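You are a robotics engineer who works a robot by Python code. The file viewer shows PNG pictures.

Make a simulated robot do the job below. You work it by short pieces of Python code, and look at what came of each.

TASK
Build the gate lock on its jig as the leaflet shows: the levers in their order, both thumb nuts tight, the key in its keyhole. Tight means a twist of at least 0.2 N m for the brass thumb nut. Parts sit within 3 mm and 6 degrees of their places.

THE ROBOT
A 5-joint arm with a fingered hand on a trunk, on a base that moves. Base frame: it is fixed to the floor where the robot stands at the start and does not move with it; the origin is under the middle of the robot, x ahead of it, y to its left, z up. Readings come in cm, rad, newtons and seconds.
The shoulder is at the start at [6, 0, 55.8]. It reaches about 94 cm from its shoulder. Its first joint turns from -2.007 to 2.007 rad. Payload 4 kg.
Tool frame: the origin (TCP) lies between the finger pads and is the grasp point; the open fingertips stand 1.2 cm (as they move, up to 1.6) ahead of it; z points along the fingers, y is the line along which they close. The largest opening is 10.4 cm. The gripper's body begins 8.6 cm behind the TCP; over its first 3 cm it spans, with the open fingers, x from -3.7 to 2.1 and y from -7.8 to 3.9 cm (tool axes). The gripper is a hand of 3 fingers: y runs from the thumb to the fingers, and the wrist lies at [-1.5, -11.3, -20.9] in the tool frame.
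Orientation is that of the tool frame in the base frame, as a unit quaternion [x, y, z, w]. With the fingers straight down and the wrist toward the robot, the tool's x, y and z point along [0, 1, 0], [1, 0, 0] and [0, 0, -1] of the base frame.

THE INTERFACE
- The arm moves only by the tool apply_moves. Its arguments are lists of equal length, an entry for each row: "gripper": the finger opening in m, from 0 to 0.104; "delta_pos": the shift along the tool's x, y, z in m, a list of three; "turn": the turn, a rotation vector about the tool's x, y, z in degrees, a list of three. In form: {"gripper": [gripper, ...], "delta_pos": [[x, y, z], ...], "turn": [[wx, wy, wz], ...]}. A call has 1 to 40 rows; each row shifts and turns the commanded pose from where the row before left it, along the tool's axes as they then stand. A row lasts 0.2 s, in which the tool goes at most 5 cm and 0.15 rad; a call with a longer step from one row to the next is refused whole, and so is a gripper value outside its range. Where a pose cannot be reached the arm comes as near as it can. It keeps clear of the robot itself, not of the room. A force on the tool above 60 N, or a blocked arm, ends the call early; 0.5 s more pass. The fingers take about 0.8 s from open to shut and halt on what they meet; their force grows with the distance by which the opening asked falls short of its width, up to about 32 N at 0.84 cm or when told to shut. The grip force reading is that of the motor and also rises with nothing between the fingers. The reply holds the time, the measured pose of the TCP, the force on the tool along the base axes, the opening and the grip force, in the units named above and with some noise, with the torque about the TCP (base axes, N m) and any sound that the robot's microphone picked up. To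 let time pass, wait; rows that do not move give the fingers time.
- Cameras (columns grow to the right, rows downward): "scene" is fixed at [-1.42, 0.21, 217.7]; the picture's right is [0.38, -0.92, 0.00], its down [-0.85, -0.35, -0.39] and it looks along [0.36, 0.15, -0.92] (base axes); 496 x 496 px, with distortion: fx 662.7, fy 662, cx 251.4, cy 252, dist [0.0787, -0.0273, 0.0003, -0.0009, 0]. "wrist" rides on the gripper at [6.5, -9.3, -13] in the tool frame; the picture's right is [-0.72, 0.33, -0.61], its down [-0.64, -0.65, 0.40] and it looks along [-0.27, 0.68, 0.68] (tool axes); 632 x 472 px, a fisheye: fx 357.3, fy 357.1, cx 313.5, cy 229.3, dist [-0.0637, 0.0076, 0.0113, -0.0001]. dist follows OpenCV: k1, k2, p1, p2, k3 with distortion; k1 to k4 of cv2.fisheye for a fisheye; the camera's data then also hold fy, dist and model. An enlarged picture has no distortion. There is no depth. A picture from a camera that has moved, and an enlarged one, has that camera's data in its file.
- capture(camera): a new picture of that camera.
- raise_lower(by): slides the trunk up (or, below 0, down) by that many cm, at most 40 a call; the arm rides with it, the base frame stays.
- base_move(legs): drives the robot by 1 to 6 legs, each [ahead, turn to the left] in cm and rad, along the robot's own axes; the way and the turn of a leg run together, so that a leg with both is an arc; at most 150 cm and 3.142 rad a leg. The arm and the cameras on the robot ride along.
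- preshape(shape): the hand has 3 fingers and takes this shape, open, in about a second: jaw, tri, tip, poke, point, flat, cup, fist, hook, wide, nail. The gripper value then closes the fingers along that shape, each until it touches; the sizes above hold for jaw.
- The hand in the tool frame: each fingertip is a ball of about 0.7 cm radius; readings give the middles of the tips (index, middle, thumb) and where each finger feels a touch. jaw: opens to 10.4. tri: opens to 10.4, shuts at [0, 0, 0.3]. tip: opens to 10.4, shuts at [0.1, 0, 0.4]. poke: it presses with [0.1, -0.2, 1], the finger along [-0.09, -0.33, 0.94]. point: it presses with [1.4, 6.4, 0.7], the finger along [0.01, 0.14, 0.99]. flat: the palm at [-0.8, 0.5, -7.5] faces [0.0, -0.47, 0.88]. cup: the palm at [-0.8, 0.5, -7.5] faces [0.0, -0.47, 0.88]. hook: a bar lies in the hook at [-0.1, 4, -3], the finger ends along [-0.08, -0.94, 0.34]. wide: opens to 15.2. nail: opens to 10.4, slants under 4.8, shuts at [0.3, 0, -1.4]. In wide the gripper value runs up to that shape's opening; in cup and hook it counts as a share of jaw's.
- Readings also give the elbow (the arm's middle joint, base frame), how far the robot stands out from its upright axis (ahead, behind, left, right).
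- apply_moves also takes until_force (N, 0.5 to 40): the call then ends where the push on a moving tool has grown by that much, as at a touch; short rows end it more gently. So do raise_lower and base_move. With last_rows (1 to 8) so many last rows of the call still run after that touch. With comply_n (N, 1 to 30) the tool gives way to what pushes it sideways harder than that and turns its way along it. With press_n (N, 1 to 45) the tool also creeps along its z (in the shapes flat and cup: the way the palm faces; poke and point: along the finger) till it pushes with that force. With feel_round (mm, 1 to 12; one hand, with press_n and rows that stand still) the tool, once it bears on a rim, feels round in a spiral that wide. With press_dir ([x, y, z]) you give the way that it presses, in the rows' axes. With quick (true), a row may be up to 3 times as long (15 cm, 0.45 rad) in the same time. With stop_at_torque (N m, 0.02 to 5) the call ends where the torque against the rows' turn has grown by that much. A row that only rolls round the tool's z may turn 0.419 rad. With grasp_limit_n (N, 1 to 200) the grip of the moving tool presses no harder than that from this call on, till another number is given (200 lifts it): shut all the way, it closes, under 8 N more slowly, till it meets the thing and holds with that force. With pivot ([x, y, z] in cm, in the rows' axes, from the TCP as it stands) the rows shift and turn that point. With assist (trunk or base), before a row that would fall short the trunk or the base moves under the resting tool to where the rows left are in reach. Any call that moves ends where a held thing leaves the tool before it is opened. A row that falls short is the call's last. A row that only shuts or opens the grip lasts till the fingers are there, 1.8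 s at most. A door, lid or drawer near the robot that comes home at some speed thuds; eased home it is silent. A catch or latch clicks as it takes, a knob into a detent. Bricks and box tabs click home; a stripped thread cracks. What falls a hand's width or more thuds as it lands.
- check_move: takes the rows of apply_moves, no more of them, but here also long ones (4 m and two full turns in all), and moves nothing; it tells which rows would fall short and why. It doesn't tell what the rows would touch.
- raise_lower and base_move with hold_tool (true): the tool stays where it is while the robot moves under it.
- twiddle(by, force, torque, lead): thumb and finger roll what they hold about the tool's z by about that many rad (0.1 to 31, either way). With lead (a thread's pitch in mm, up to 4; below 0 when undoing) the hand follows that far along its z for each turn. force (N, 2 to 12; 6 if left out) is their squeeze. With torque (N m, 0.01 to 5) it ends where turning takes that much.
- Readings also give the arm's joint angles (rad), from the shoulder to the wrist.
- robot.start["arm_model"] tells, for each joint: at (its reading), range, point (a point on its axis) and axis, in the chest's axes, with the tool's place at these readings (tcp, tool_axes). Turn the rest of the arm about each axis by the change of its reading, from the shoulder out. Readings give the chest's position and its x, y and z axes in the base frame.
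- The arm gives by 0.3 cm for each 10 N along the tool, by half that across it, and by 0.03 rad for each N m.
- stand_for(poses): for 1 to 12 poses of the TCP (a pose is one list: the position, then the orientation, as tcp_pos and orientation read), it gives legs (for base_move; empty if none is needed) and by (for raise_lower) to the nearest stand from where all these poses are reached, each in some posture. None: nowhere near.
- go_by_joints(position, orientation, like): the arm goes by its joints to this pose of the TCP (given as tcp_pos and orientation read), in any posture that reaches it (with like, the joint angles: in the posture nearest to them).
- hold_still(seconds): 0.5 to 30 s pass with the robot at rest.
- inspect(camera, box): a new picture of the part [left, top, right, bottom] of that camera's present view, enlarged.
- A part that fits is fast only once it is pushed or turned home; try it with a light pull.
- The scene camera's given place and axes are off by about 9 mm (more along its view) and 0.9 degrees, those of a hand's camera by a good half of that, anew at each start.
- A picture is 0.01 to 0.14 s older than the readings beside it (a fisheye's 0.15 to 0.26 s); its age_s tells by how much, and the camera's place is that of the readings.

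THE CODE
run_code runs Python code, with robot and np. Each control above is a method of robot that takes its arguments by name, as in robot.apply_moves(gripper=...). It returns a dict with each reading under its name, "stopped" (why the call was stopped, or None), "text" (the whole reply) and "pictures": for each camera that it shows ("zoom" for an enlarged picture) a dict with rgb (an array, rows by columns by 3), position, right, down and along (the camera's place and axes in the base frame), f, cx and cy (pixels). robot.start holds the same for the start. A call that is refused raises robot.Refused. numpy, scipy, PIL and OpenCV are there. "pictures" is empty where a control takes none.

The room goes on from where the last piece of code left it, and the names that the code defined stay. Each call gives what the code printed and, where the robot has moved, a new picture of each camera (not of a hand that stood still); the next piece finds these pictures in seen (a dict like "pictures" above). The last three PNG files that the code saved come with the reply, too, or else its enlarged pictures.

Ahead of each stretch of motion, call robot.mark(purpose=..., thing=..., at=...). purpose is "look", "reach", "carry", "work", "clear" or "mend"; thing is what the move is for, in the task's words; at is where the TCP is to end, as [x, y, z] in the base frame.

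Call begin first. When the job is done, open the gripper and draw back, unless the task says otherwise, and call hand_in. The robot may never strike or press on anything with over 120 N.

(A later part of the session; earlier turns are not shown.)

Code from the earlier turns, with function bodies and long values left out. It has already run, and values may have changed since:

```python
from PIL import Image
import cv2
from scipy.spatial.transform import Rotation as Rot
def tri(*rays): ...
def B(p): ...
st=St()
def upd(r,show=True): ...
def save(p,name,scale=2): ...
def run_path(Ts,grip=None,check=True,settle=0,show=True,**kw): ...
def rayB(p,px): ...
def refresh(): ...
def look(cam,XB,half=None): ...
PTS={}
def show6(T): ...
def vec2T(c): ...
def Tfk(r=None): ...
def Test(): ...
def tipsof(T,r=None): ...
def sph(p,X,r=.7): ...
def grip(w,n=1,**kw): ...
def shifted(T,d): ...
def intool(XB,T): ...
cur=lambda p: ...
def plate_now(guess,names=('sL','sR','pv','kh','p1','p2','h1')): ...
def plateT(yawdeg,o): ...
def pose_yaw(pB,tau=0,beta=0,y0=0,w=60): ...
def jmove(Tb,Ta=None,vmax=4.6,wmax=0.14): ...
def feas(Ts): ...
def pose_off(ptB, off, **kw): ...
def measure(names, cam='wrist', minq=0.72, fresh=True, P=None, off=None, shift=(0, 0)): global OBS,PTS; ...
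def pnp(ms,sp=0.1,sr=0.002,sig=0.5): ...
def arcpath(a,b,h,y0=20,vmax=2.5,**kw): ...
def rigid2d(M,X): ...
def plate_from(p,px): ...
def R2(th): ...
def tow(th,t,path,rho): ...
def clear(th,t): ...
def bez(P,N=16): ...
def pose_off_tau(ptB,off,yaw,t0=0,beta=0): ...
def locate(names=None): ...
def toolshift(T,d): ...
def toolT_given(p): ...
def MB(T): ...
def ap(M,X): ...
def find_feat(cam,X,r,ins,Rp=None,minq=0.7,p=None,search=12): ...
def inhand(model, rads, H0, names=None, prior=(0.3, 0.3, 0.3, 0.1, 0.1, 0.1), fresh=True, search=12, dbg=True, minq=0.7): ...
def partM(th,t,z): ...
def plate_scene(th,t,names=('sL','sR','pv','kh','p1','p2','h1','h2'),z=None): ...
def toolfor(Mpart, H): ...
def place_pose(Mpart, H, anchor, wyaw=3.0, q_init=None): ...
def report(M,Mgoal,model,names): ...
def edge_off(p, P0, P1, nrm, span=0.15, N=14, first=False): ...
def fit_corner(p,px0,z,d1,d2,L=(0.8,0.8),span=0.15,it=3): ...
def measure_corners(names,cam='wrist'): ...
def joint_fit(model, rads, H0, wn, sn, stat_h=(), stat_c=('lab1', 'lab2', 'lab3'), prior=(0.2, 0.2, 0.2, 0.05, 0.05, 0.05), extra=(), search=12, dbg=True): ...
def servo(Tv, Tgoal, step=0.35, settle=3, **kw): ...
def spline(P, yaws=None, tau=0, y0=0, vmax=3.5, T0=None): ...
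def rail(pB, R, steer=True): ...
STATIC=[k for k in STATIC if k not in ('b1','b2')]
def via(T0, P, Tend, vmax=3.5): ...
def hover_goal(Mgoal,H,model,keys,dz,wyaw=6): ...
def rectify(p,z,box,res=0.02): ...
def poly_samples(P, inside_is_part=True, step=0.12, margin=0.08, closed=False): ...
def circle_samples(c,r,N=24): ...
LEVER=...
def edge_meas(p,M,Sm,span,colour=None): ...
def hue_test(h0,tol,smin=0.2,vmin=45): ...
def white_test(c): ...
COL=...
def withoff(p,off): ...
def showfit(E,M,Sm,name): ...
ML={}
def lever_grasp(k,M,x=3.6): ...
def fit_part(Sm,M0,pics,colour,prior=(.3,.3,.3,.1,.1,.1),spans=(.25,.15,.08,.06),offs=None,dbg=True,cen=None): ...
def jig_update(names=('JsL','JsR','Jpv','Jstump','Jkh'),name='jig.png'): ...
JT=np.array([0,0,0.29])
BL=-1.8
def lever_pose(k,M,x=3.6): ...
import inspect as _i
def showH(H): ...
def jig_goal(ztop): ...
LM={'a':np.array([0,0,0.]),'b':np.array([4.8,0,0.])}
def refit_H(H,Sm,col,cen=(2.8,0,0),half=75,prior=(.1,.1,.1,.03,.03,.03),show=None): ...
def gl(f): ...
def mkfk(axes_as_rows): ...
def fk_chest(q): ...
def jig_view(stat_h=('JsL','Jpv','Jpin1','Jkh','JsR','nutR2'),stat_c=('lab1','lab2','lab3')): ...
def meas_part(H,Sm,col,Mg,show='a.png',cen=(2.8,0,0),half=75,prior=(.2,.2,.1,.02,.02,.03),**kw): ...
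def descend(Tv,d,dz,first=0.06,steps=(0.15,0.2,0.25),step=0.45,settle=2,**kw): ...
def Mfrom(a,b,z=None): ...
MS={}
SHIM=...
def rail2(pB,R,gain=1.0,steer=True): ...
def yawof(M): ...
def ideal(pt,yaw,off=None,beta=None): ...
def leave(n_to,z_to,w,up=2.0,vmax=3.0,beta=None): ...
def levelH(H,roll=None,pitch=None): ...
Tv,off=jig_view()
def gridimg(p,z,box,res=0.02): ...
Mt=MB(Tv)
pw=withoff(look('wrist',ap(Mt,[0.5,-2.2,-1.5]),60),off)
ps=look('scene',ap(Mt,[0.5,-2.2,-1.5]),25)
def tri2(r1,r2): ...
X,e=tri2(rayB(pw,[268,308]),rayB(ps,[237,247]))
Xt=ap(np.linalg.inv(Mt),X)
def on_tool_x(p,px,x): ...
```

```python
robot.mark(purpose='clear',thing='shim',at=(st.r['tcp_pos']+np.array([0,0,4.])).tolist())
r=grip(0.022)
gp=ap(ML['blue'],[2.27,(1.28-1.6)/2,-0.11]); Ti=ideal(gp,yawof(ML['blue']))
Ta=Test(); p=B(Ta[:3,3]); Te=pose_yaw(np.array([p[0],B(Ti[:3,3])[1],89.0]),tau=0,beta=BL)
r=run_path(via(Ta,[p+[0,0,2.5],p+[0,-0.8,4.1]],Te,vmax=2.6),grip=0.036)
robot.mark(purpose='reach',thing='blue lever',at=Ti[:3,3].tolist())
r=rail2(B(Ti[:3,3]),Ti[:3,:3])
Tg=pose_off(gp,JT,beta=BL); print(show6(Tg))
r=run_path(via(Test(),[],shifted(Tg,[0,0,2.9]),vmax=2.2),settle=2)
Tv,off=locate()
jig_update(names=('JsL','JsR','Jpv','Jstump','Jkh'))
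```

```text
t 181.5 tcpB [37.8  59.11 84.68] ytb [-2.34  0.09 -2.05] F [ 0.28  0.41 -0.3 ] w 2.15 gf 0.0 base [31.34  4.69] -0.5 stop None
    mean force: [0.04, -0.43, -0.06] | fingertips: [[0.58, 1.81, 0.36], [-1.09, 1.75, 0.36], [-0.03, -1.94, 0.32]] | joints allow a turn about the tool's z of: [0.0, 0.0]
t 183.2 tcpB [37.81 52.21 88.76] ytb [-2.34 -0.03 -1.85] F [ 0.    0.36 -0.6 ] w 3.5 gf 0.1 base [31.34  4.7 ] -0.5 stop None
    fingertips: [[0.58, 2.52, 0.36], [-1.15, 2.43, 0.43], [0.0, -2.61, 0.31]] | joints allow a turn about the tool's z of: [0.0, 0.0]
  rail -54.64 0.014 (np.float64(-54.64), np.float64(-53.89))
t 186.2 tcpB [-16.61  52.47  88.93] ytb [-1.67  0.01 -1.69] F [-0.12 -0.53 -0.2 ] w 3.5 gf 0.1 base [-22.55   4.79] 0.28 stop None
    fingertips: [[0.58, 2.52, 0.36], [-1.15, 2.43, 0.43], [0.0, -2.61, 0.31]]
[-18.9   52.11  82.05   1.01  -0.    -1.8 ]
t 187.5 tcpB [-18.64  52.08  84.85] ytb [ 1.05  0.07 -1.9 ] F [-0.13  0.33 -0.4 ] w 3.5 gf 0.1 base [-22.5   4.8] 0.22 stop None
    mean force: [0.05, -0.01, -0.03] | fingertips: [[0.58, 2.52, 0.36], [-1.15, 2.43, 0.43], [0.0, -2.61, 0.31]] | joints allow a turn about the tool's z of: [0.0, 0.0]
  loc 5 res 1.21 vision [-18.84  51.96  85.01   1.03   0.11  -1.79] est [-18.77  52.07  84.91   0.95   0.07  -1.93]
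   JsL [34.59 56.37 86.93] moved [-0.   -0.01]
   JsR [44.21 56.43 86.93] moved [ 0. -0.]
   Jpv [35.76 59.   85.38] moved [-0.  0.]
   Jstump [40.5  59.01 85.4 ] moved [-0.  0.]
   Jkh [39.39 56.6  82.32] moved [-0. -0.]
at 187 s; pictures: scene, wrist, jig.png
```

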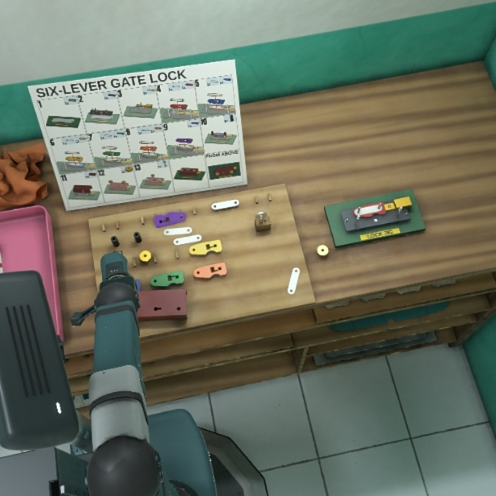

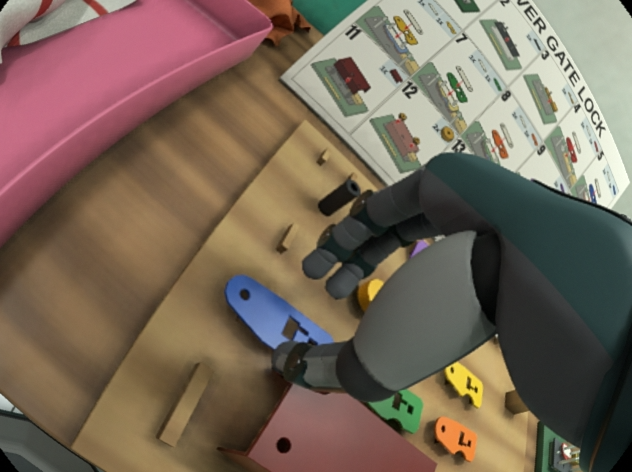

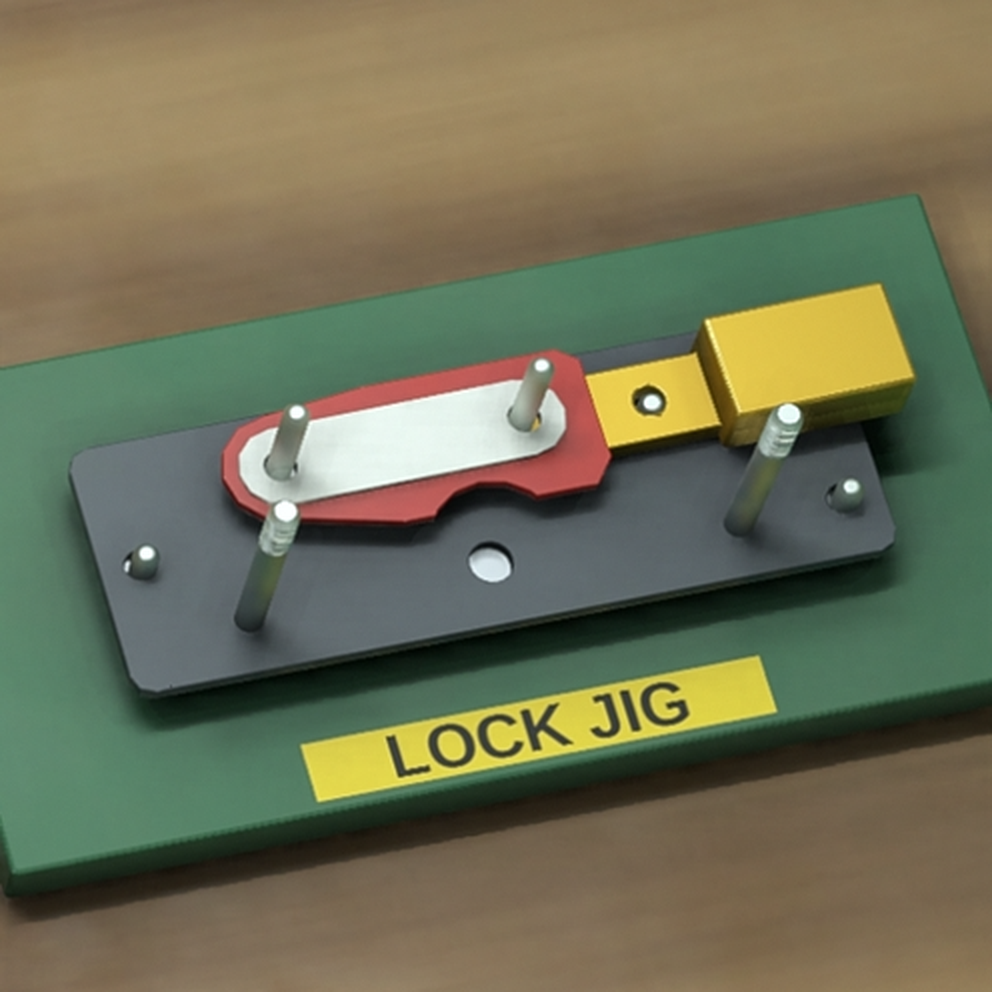

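```python
def pick(Tv,Tg,Mp,Sm,col,wshut,limit,gone,cen=(2.8,0,0),show='a.png',dz=-0.0):
    r=servo(Tv,shifted(Tg,[0,0,dz]),step=0.5,settle=0,until_force=3)
    z=B(np.array(r['tcp_pos']))[2]
    if z>B(Tg[:3,3])[2]+0.4: raise RuntimeError('stopped high')
    r=upd(robot.apply_moves(gripper=[wshut]*2,delta_pos=[[0,0,0]]*2,turn=[[0,0,0]]*2,grasp_limit_n=limit)); st.grip=wshut
    for k in gone:
        if k in STATIC: STATIC.remove(k)
    Tv,off=locate(); pw=look('wrist',ap(Mp,cen),75)
    M,E=fit_part(Sm,Mp,[pw],col,prior=(.3,.3,.03,.01,.01,.1),offs=off); showfit(E,M,Sm,show)
    H=np.linalg.inv(MB(Tv))@M; showH(H); return H
H=pick(Tv,Tg,ML['blue'],LEVER,COL['blue'],0.015,9,['blue'])
```

```text
t 189.5 tcpB [-18.84  52.34  82.14] ytb [ 1.05  0.07 -1.9 ] F [-0.33 -0.13  0.2 ] w 3.54 gf 0.1 base [-22.51   4.79] 0.22 stop stopped in row 6: the force on the tool changed by as much as was asked; the commanded pose now lies on the row's line, as far along as the tool got
    fingertips: [[0.58, 2.52, 0.36], [-1.15, 2.43, 0.43], [0.0, -2.61, 0.31]] | touch: [-, -, [0.41, -2.95, 1.18]] | joints allow a turn about the tool's z of: [0.0, 0.0] | stopped in row 6: the force on the tool changed by as much as was asked; the commanded pose now lies on the row's line, as far along as the tool got
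t 190.6 tcpB [-18.87  52.32  82.27] ytb [ 1.05  0.07 -1.9 ] F [ 0.07 -1.14  1.9 ] w 2.44 gf 9.0 base [-22.51   4.79] 0.22 stop None
    mean force: [-0.04, -0.41, 1.76] | fingertips: [[0.58, 1.85, 0.42], [-1.09, 1.89, 0.48], [-0.08, -2.0, 0.29]] | touch: [[0.49, 1.48, 0.31], [-1.11, 1.39, 0.44], [0.12, -1.57, 0.57]] | joints allow a turn about the tool's z of: [0.0, 0.0]
  loc 4 res 0.11 vision [-18.95  52.12  82.21   1.08   0.19  -1.8 ] est [-18.9   52.26  82.19   1.02   0.11  -1.77]
  edges [96] of 162 inl 0.96 med 0.33 pos [-21.17  52.4   81.88] rot [ 0.22  0.13 -2.66]
  H [2.21 0.32 0.34] [-1.56 -0.17 -3.74]
at 191 s; pictures: scene, wrist, a.png
```

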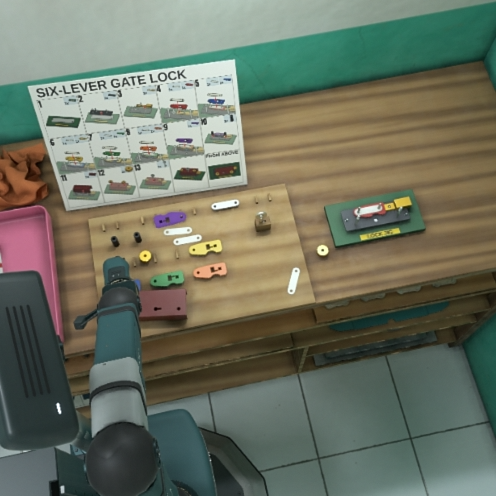

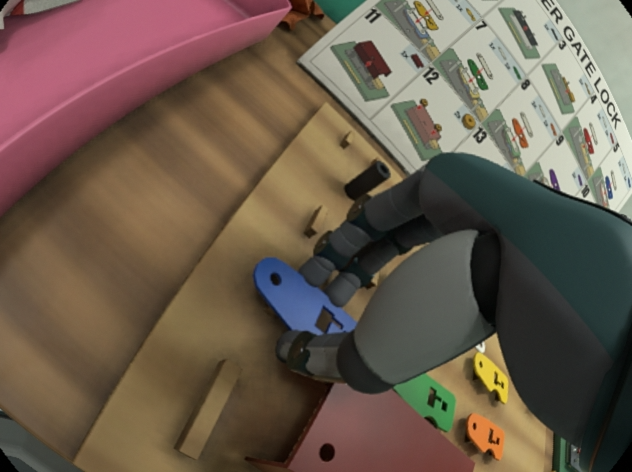

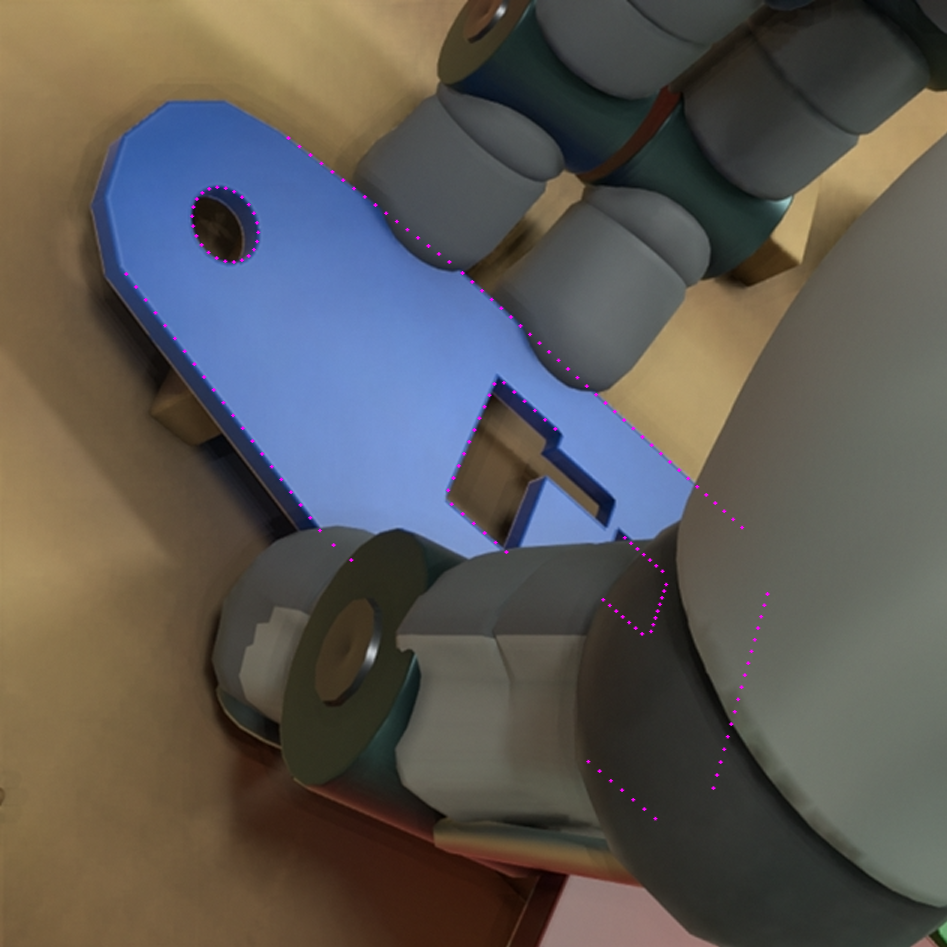

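```python
Mg=jig_goal(85.40+0.22); Td=toolfor(Mg,H)
robot.mark(purpose='carry',thing='blue lever',at=Td[:3,3].tolist())
Ta=Test(); p=B(Ta[:3,3]); Te=pose_yaw(np.array([p[0],54.3,88.8]),tau=0,beta=BL)
r=run_path(via(Ta,[p+[0,0.1,0.8],p+[0,0.6,3.0]],Te,vmax=1.7),settle=0)
H1=refit_H(H,LEVER,COL['blue'],cen=(2.0,0,0),prior=(.15,.15,.05,.02,.02,.06),show='a.png')
```

```text
t 192.3 tcpB [-18.93  54.32  88.71] ytb [ 1.05  0.07 -1.9 ] F [-0.41  0.28  0.1 ] w 2.29 gf 9.3 base [-22.5   4.8] 0.22 stop None
    fingertips: [[0.58, 1.85, 0.42], [-1.09, 1.89, 0.48], [-0.08, -2.0, 0.29]] | touch: [[0.58, 1.38, 0.47], [-1.23, 1.36, 0.37], [0.0, -1.47, 0.31]] | joints allow a turn about the tool's z of: [0.0, 0.0]
  edges [95] of 162 inl 0.87 med 0.3 pos [-21.06  54.64  88.18] rot [-0.03  0.51 -2.84]
  H [2.22 0.34 0.34] [-1.86  0.31 -3.83]
at 192 s; pictures: scene, wrist, a.png
```

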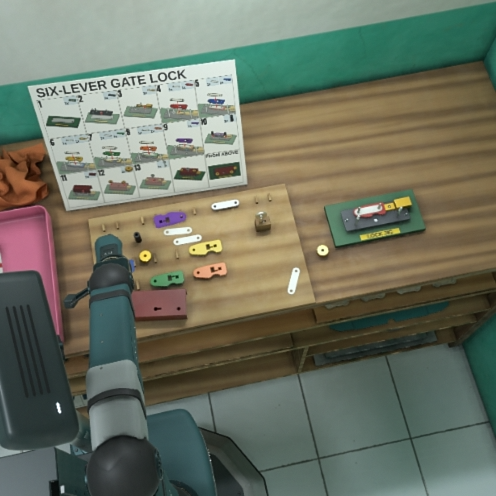

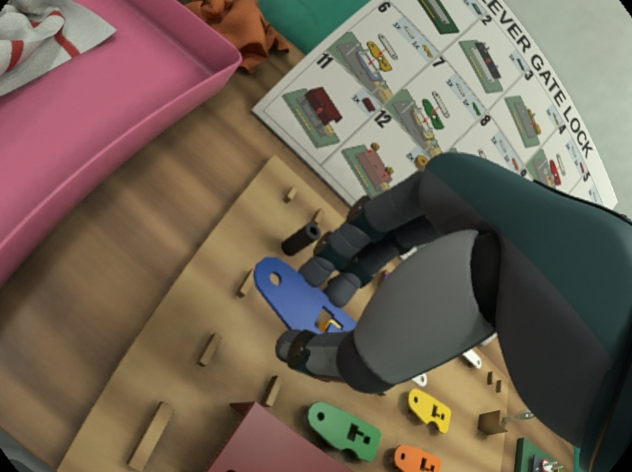

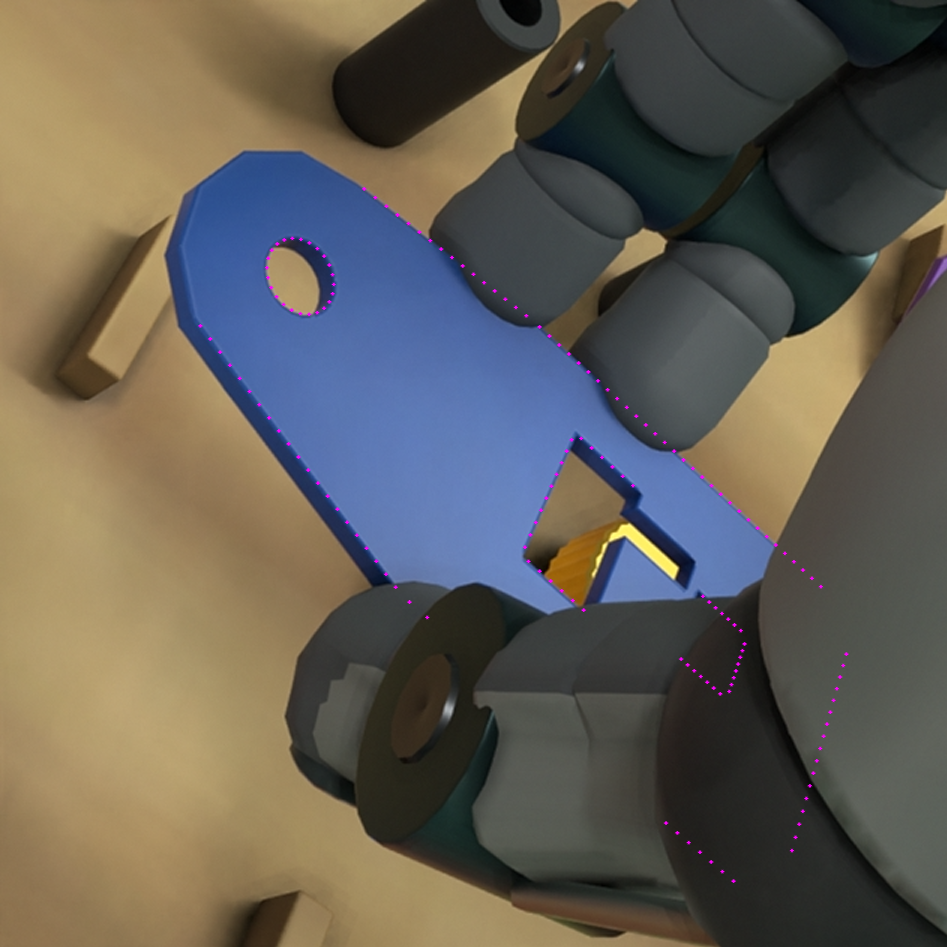

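```python
H=H1.copy(); Td=toolfor(Mg,H)
r=rail2(B(Td[:3,3]),Td[:3,:3])
H=refit_H(H,LEVER,COL['blue'],cen=(2.0,0,0),prior=(.1,.1,.05,.02,.03,.03))
Th=hover_goal(Mg,H,LM,['a','b'],0.4); print(show6(Th))
Ta=Test(); e=B(Th[:3,3]); p=B(Ta[:3,3])
r=run_path(via(Ta,[[e[0],e[1]-0.9,88.2]],Th,vmax=1.8),settle=3)
Tv,M,H2=meas_part(H,LEVER,COL['blue'],Mg,cen=(2.0,0,0),prior=(.2,.2,.1,.02,.02,.03))
```

```text
rail 59.17 0.0 (np.float64(59.17), np.float64(59.38))
t 195.9 tcpB [39.73 54.85 88.65] ytb [ 1.66  0.11 -1.74] F [-0.11  0.2  -1.  ] w 2.29 gf 9.0 base [36.88  5.28] 0.92 stop None
    fingertips: [[0.58, 1.85, 0.42], [-1.09, 1.89, 0.48], [-0.08, -2.0, 0.29]] | touch: [[0.64, 1.42, 0.36], [-1.09, 1.45, 0.37], [0.05, -1.44, 0.33]]
  edges [94] of 162 inl 0.89 med 0.26 pos [37.57 55.02 88.27] rot [ 0.26  0.18 -2.58]
  H [2.22 0.34 0.33] [-1.6  -0.05 -4.25]
[37.97 58.82 86.37  4.41 -0.54 -1.59]
t 197.3 tcpB [38.05 58.91 86.52] ytb [ 4.39 -0.65 -1.83] F [ 0.49 -0.7  -0.6 ] w 2.21 gf 9.6 base [36.84  5.28] 0.91 stop None
    mean force: [0.12, 0.19, -0.3] | fingertips: [[0.7, 1.86, 0.39], [-1.09, 1.89, 0.48], [-0.08, -2.0, 0.29]] | touch: [[0.62, 1.39, 0.3], [-0.99, 1.35, 0.44], [-0.07, -1.55, 0.33]] | joints allow a turn about the tool's z of: [0.0, 0.0]
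  jig ['lab1', 'lab2', 'JsL', 'Jpin1', 'Jkh', 'JsR', 'nutR2'] res 0.59 vision [37.95 59.08 86.34  4.47 -0.57 -1.84] est [38.01 58.93 86.44  4.36 -0.57 -1.64]
  edges [97, 62] of 162 inl 0.91 med 0.27 pos [35.71 59.2  86.02] rot [-0.23  0.3   1.87]
  part rot [-0.23  0.3   1.87] goal yaw 0.15 {'a': [-0.021, 0.199, 0.4], 'b': [-0.024, 0.343, 0.374]}
  H [2.23 0.28 0.31] [-2.1   0.79 -2.61]
at 197 s; pictures: scene, wrist, a.png
```

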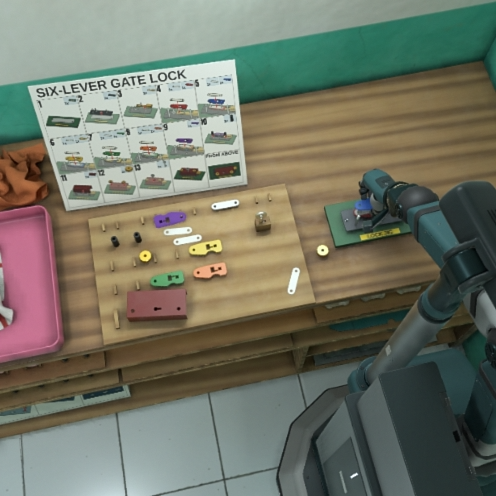

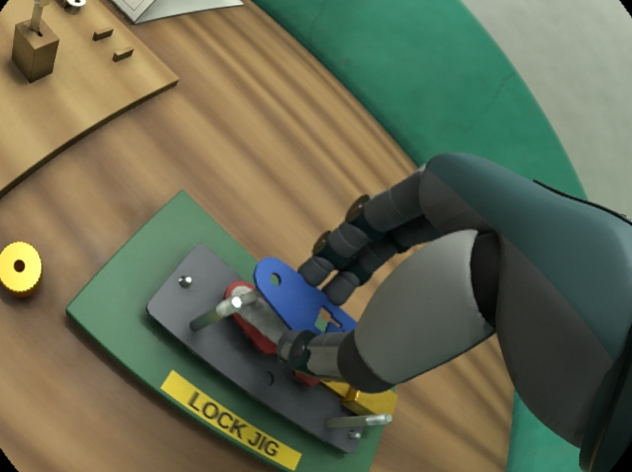

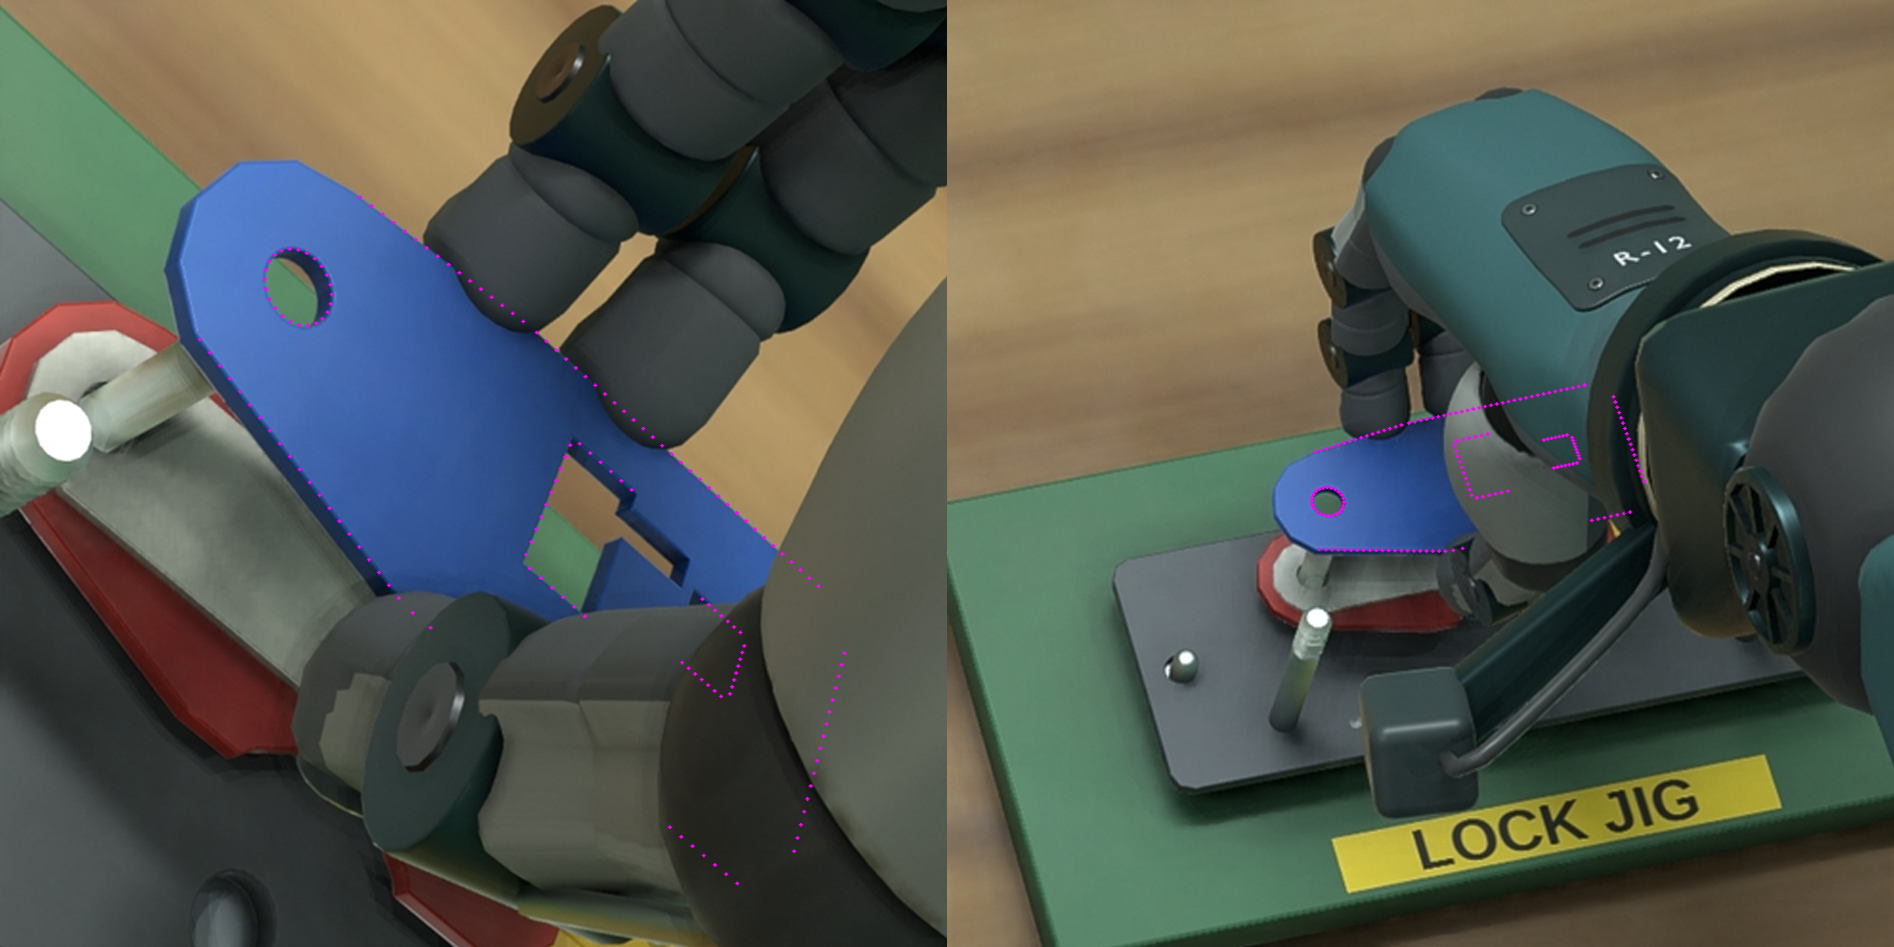

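```python
Th=hover_goal(Mg,H2,LM,['a','b'],0.15); print(show6(Th))
r=servo(Tv,Th,settle=3)
Tv,M,H2=meas_part(H2,LEVER,COL['blue'],Mg,cen=(2.0,0,0),prior=(.2,.2,.1,.02,.02,.03))
```

```text
[37.98 58.81 86.17  2.74  0.62 -2.02]
t 198.4 tcpB [38.02 58.76 86.31] ytb [ 2.73  0.61 -2.  ] F [-0.75  0.15 -0.7 ] w 2.18 gf 9.1 base [36.84  5.28] 0.91 stop None
    mean force: [-0.13, 0.35, -0.21] | fingertips: [[0.7, 1.86, 0.39], [-1.09, 1.84, 0.45], [-0.08, -2.0, 0.29]] | touch: [[0.63, 1.36, 0.42], [-1.02, 1.3, 0.54], [0.02, -1.49, 0.28]] | joints allow a turn about the tool's z of: [0.0, 0.0]
  jig ['lab1', 'lab2', 'JsL', 'Jpin1', 'Jkh', 'JsR', 'nutR2'] res 1.03 vision [37.98 58.78 86.15  2.84  0.64 -2.02] est [38.02 58.66 86.32  2.78  0.58 -1.99]
  edges [97, 63] of 162 inl 0.92 med 0.39 pos [35.73 59.04 85.87] rot [-0.32  2.65 -0.83]
  part rot [-0.32  2.65 -0.83] goal yaw 0.15 {'a': [-0.004, 0.044, 0.248], 'b': [-0.01, -0.039, 0.025]}
  H [2.23 0.36 0.32] [-2.3   1.89 -3.76]
at 198 s; pictures: scene, wrist, a.png
```

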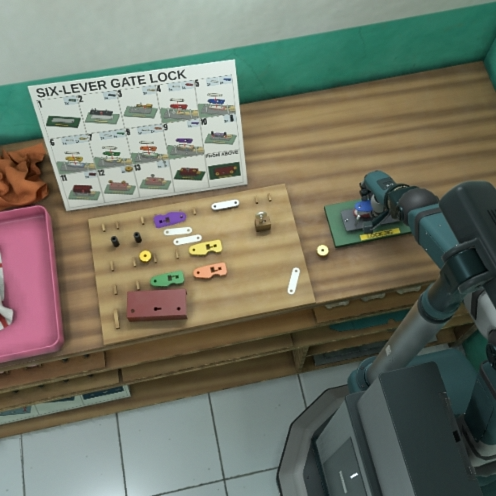

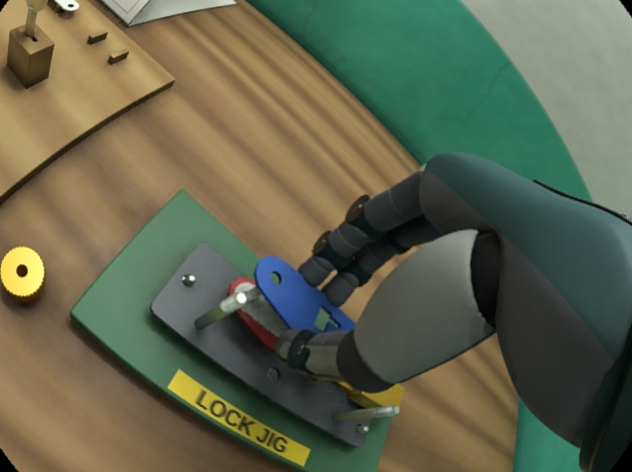

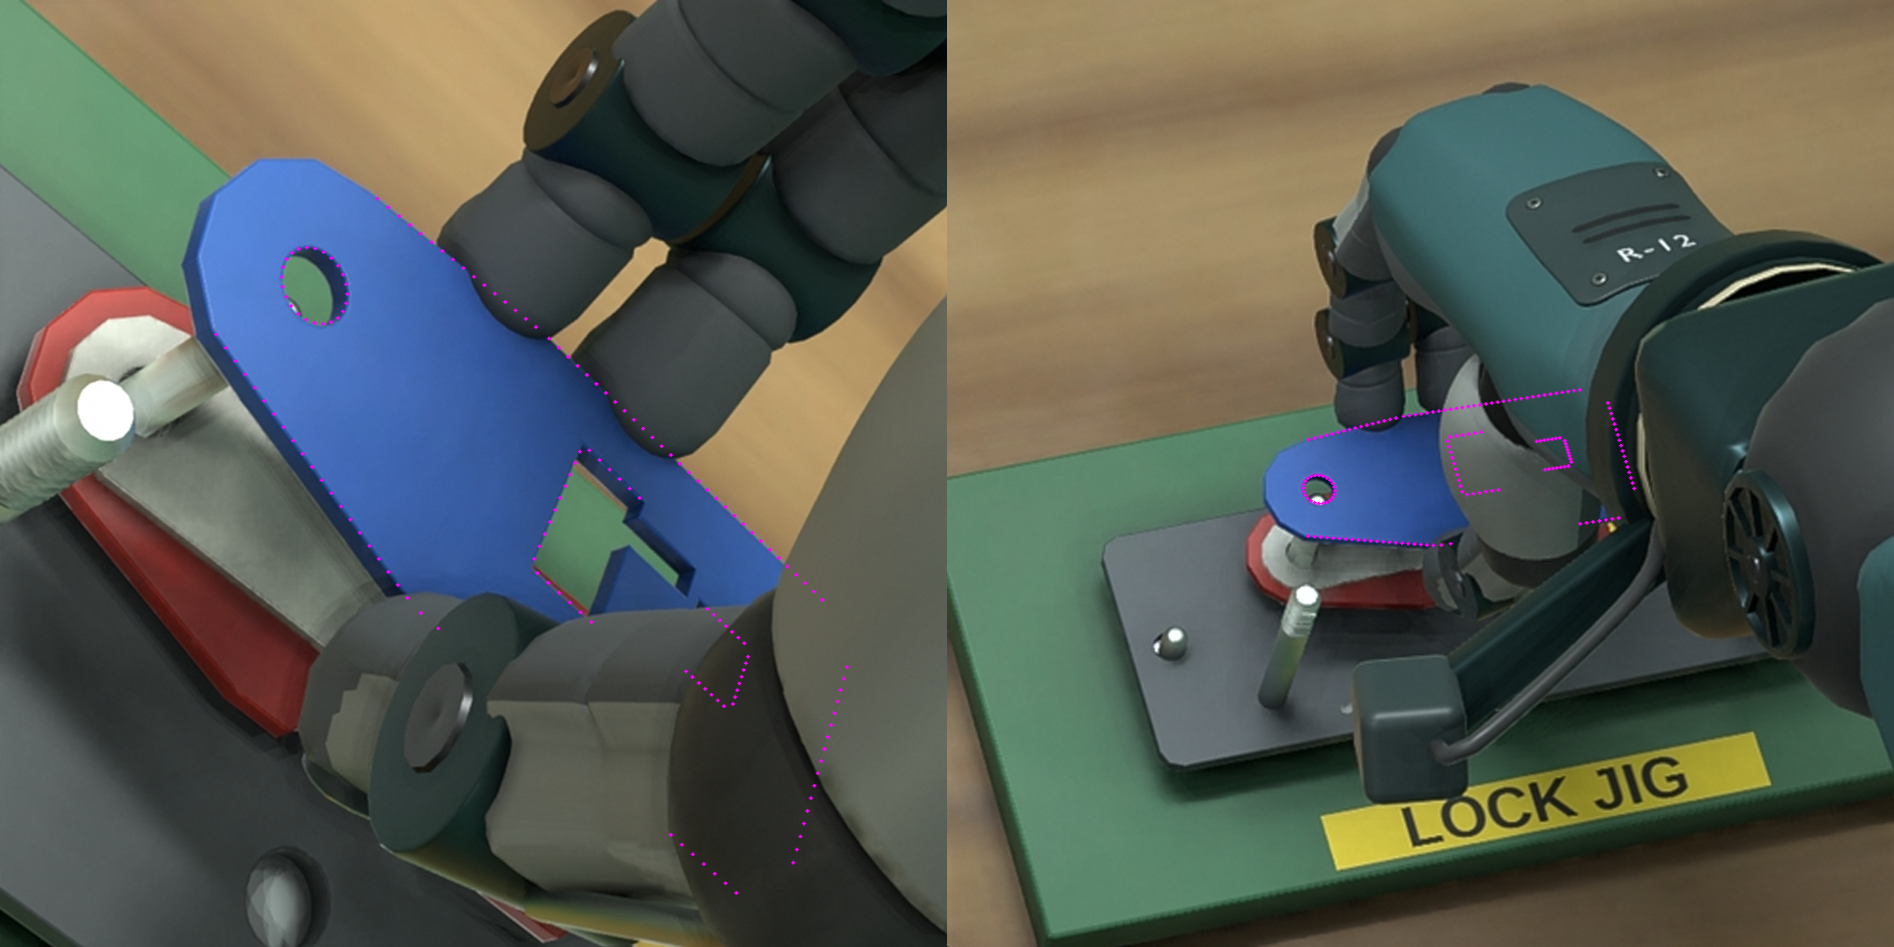

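```python
def seat_fit(Sm,col,ztop,cen=(2.0,0,0),show='a.png'):
    Tv,off=jig_view(); M0=jig_goal(ztop); pw=look('wrist',ap(M0,cen),75); ps=look('scene',ap(M0,cen),42); best=None
    for pit in (0,5,-5):
        Mx=M0.copy(); Mx[:3,:3]=Mx[:3,:3]@Rot.from_euler('y',pit,degrees=True).as_matrix(); Mx[2,3]+=2.2*np.sin(np.radians(pit))
        M,E=fit_part(Sm,Mx,[pw,ps],col,prior=(.3,.3,.3,.1,.1,.05),offs=off,dbg=False)
        if best is None or st.fitq[0]>best[0]: best=(st.fitq[0],M,E)
    _,M,E=best; showfit(E,M,Sm,show); report(M,jig_goal(0),LM,['a','b']); return Tv,M
r=descend(Tv,[0.0,0.0],2.25,first=0.15,until_force=3)
Tv,M=seat_fit(LEVER,COL['blue'],83.5)
```

```text
t 200.6 tcpB [38.06 58.69 83.97] ytb [ 2.73  0.61 -2.  ] F [0.43 0.8  0.4 ] w 2.17 gf 8.9 base [36.84  5.28] 0.91 stop None
    mean force: [0.9, -0.87, 0.33] | fingertips: [[0.59, 1.88, 0.41], [-1.09, 1.84, 0.45], [-0.08, -2.0, 0.29]] | touch: [[0.52, 1.4, 0.4], [-1.15, 1.4, 0.53], [-0.08, -1.49, 0.27]] | joints allow a turn about the tool's z of: [0.0, 0.0]
  jig ['lab1', 'lab2', 'JsL', 'Jpin1', 'JsR', 'nutR2'] res 0.53 vision [37.93 58.75 83.89  2.9   0.64 -2.07] est [38.03 58.65 84.01  2.78  0.58 -1.93]
  part rot [-0.51  1.96 -0.89] goal yaw 0.15 {'a': [-0.022, -0.026, 83.643], 'b': [-0.025, -0.114, 83.479]}
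at 201 s; pictures: scene, wrist, a.png
```

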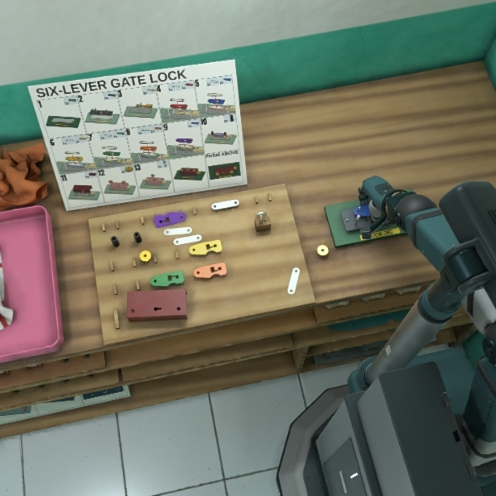

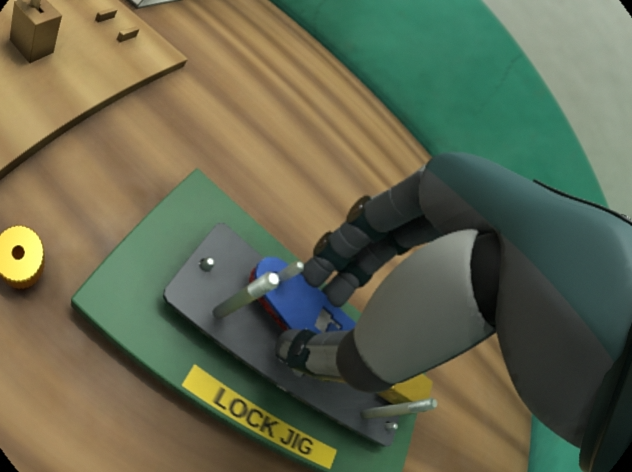

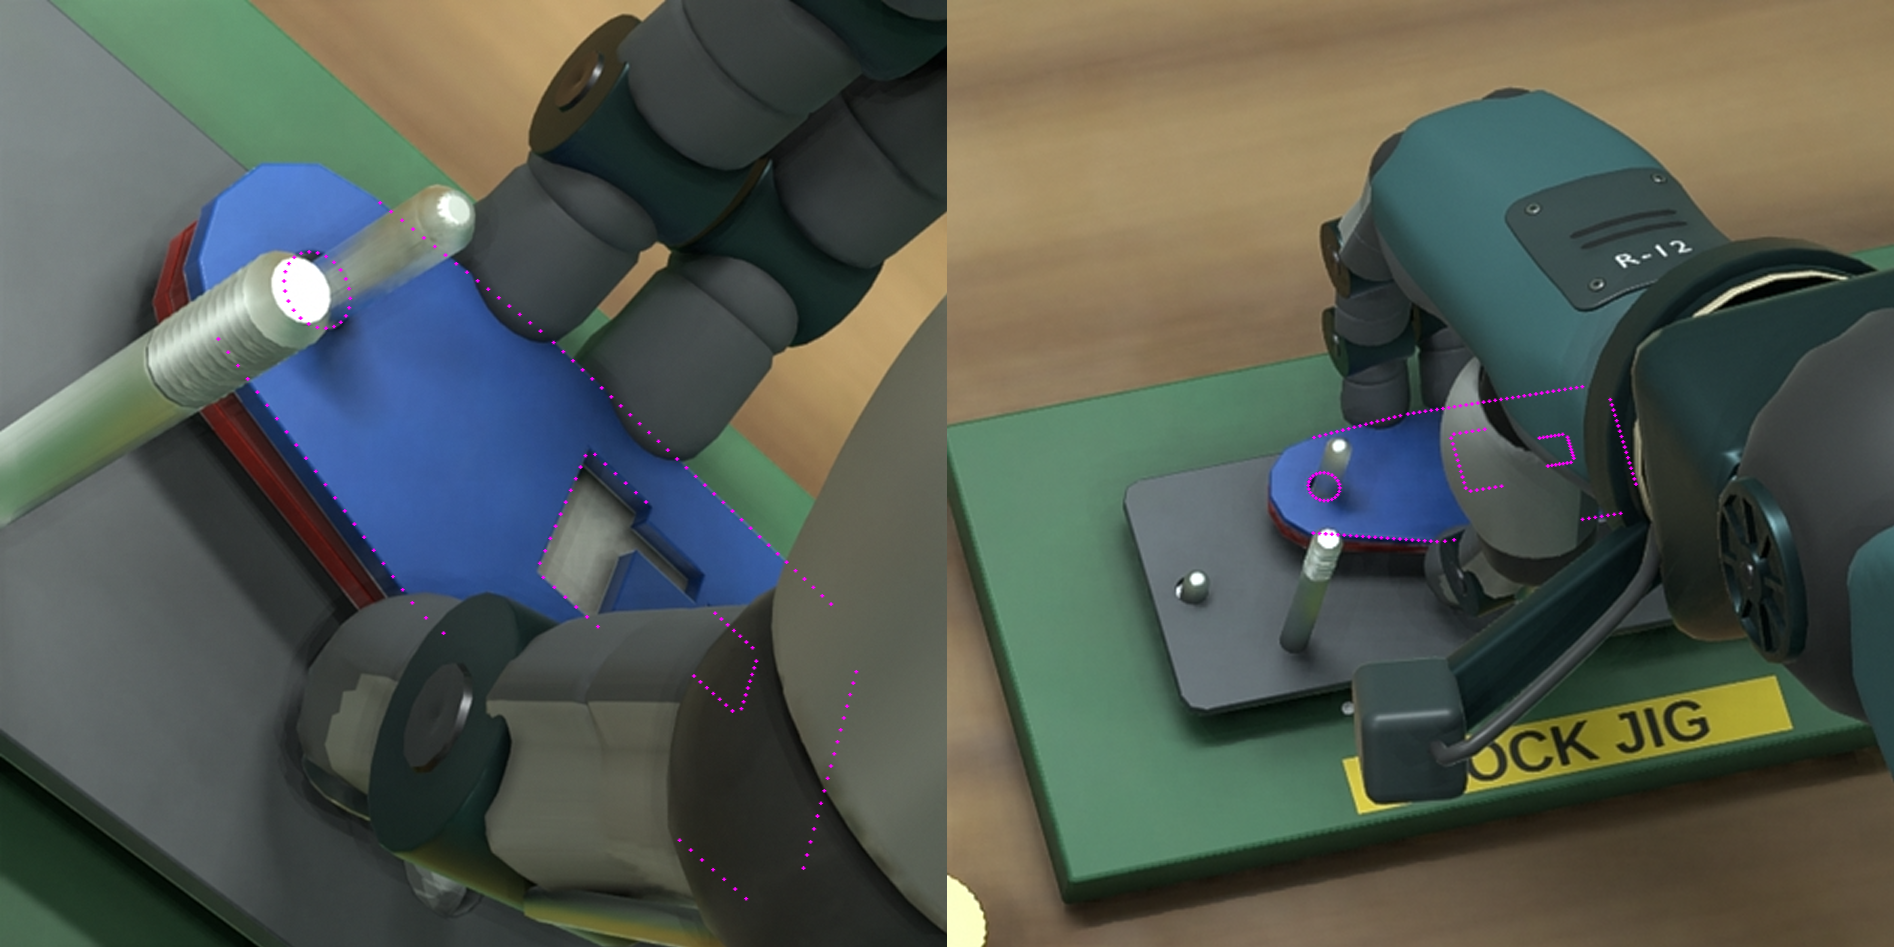

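```python
robot.mark(purpose='clear',thing='blue lever',at=(st.r['tcp_pos']+np.array([0,0,4.])).tolist())
r=grip(0.033)
gp=ap(MS['C'],[2.2,0,-0.05]); Ti=ideal(gp,yawof(MS['C']))
r=leave(B(Ti[:3,3])[1],88.0,0.026,up=3.0)
robot.mark(purpose='reach',thing='shim',at=Ti[:3,3].tolist())
r=rail2(B(Ti[:3,3]),Ti[:3,:3])
Tg=pose_off(gp,JT,beta=BL); print(show6(Tg))
r=run_path(via(Test(),[],shifted(Tg,[0,0,1.4]),vmax=2.2),settle=2)
STATIC.remove('Cb')
Tv,off=locate()
jig_update()
```

```text
t 201.7 tcpB [38.05 58.69 83.96] ytb [ 2.73  0.61 -2.  ] F [ 0.25 -0.17  0.  ] w 3.13 gf 0.1 base [36.84  5.28] 0.91 stop None
    mean force: [0.34, -0.19, 0.33] | fingertips: [[0.63, 2.45, 0.37], [-1.12, 2.49, 0.39], [0.05, -2.53, 0.27]] | joints allow a turn about the tool's z of: [0.0, 0.0]
t 203.6 tcpB [37.8  67.5  88.07] ytb [ 3.1   0.04 -1.64] F [ 0.3  -0.45  0.4 ] w 2.52 gf 0.1 base [36.85  5.27] 0.91 stop None
    fingertips: [[0.63, 2.02, 0.35], [-1.04, 1.97, 0.4], [-0.01, -2.09, 0.34]] | joints allow a turn about the tool's z of: [0.0, 0.0]
  rail -34.6 -0.02 (np.float64(-34.6), np.float64(-33.88))
t 205.8 tcpB [ 5.43 67.28 87.93] ytb [ 1.82 -0.09 -1.85] F [ 0.66 -0.45 -0.2 ] w 2.52 gf 0.0 base [2.97 5.2 ] -0.46 stop None
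    fingertips: [[0.63, 2.02, 0.35], [-1.04, 1.97, 0.4], [-0.01, -2.09, 0.34]]
[ 6.62 67.64 82.02  0.76 -0.   -1.8 ]
t 206.8 tcpB [ 6.65 67.56 83.4 ] ytb [ 0.8  -0.28 -1.7 ] F [ 1.05 -0.24 -0.7 ] w 2.52 gf 0.1 base [2.95 5.19] -0.46 stop None
    mean force: [0.06, -0.14, 0.29] | fingertips: [[0.63, 2.02, 0.35], [-1.04, 1.97, 0.4], [-0.01, -2.09, 0.34]] | joints allow a turn about the tool's z of: [0.0, 0.0]
  loc 6 res 3.28 vision [ 6.5  67.65 83.44  0.99 -0.16 -1.66] est [ 6.68 67.63 83.43  0.88 -0.18 -1.76]
   JsL [34.59 56.38 86.93] moved [0.   0.01]
   JsR [44.21 56.43 86.93] moved [-0. -0.]
   Jpv [35.76 59.   85.38] moved [ 0. -0.]
   Jstump [40.51 59.01 85.4 ] moved [ 0. -0.]
   Jkh [39.39 56.6  82.32] moved [0. 0.]
at 207 s; pictures: scene, wrist, jig.png
```

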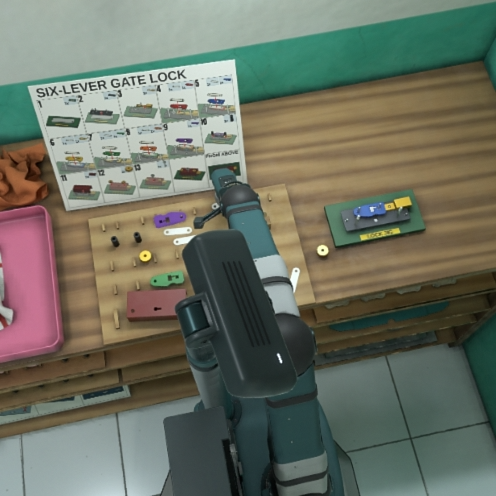

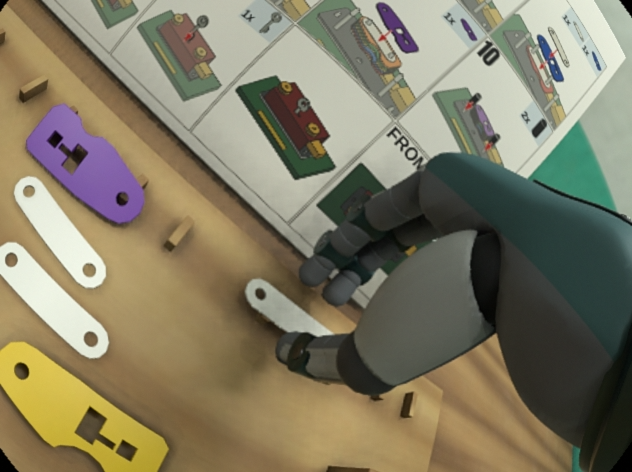

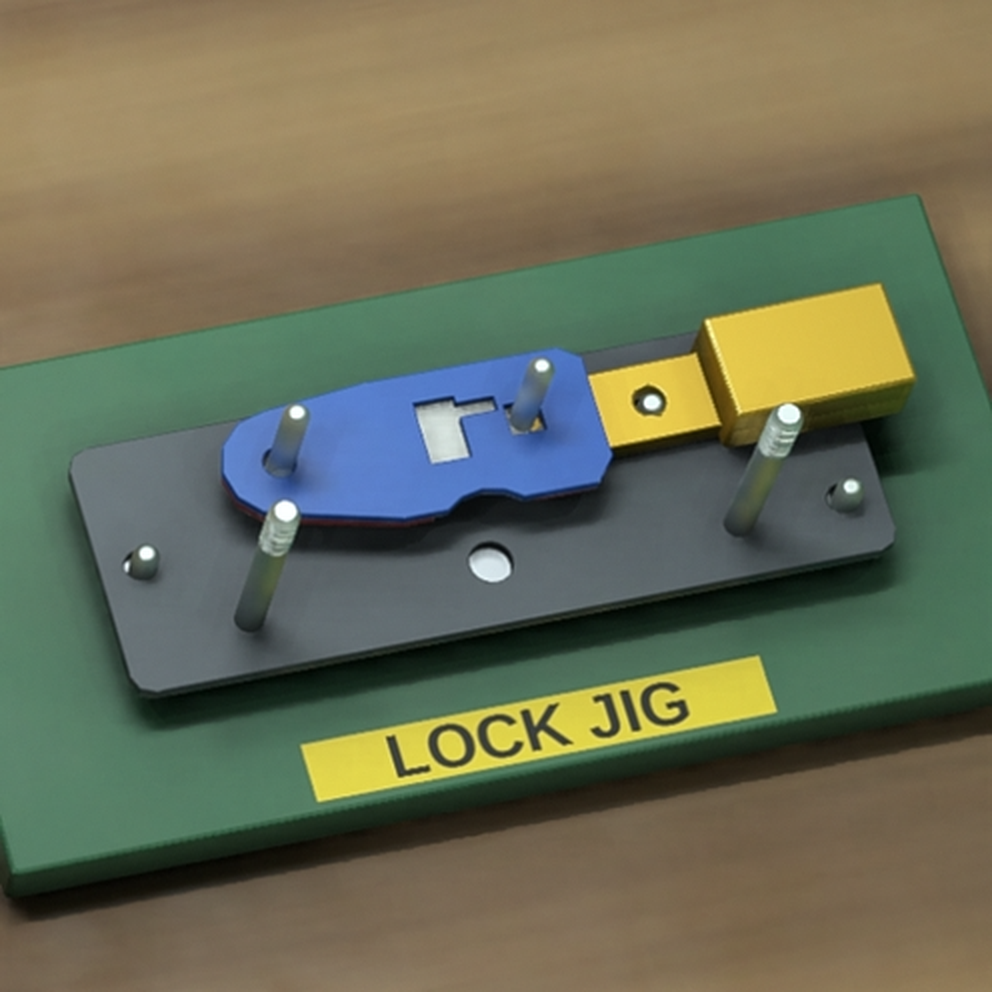

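```python
print(ML.keys()); print(ML['purple'] if 'purple' in ML else None)
Mp0=ML['purple'].copy() if 'purple' in ML else None
if Mp0 is None:
    Mp0=np.eye(4); Mp0[:3,:3]=Rot.from_euler('z',183,degrees=True).as_matrix(); Mp0[:3,3]=PTS['purple']
pw=look('wrist',ap(Mp0,[2.6,0,0]),80); ps=look('scene',ap(Mp0,[2.6,0,0]),42)
Mp,E=fit_part(LEVER,Mp0,[pw,ps],COL['purple'],prior=(.3,.3,.3,.2,.1,.1),offs=off); showfit(E,Mp,LEVER,'p.png')
PW_C=withoff(pw,off)
for k in 'AB':
    M0=Mfrom(PTS[k+'a'],PTS[k+'b']); ps=look('scene',ap(M0,[2.4,0,0]),42)
    MS[k],E=fit_part(SHIM,M0,[ps],COL['shim'],prior=(.2,.2,.01,.003,.003,.05))
Image.fromarray(gridimg(ps,81.0,(-12,55,6,71),0.016)).save('g1.png')
```

```text
dict_keys(['red', 'blue', 'yellow', 'orange', 'green'])
None
  edges [162, 162] of 162 inl 0.95 med 0.18 pos [-3.53 66.62 81.75] rot [ -27.26    1.25 -176.67]
  edges [128] of 128 inl 0.99 med 0.2 pos [-7.32 63.79 80.99] rot [ 0.01  0.   -6.06]
  edges [83] of 128 inl 0.98 med 0.15 pos [-5.52 60.99 80.99] rot [ 0.    0.   -0.11]
at 207 s; pictures: p.png, g1.png
```

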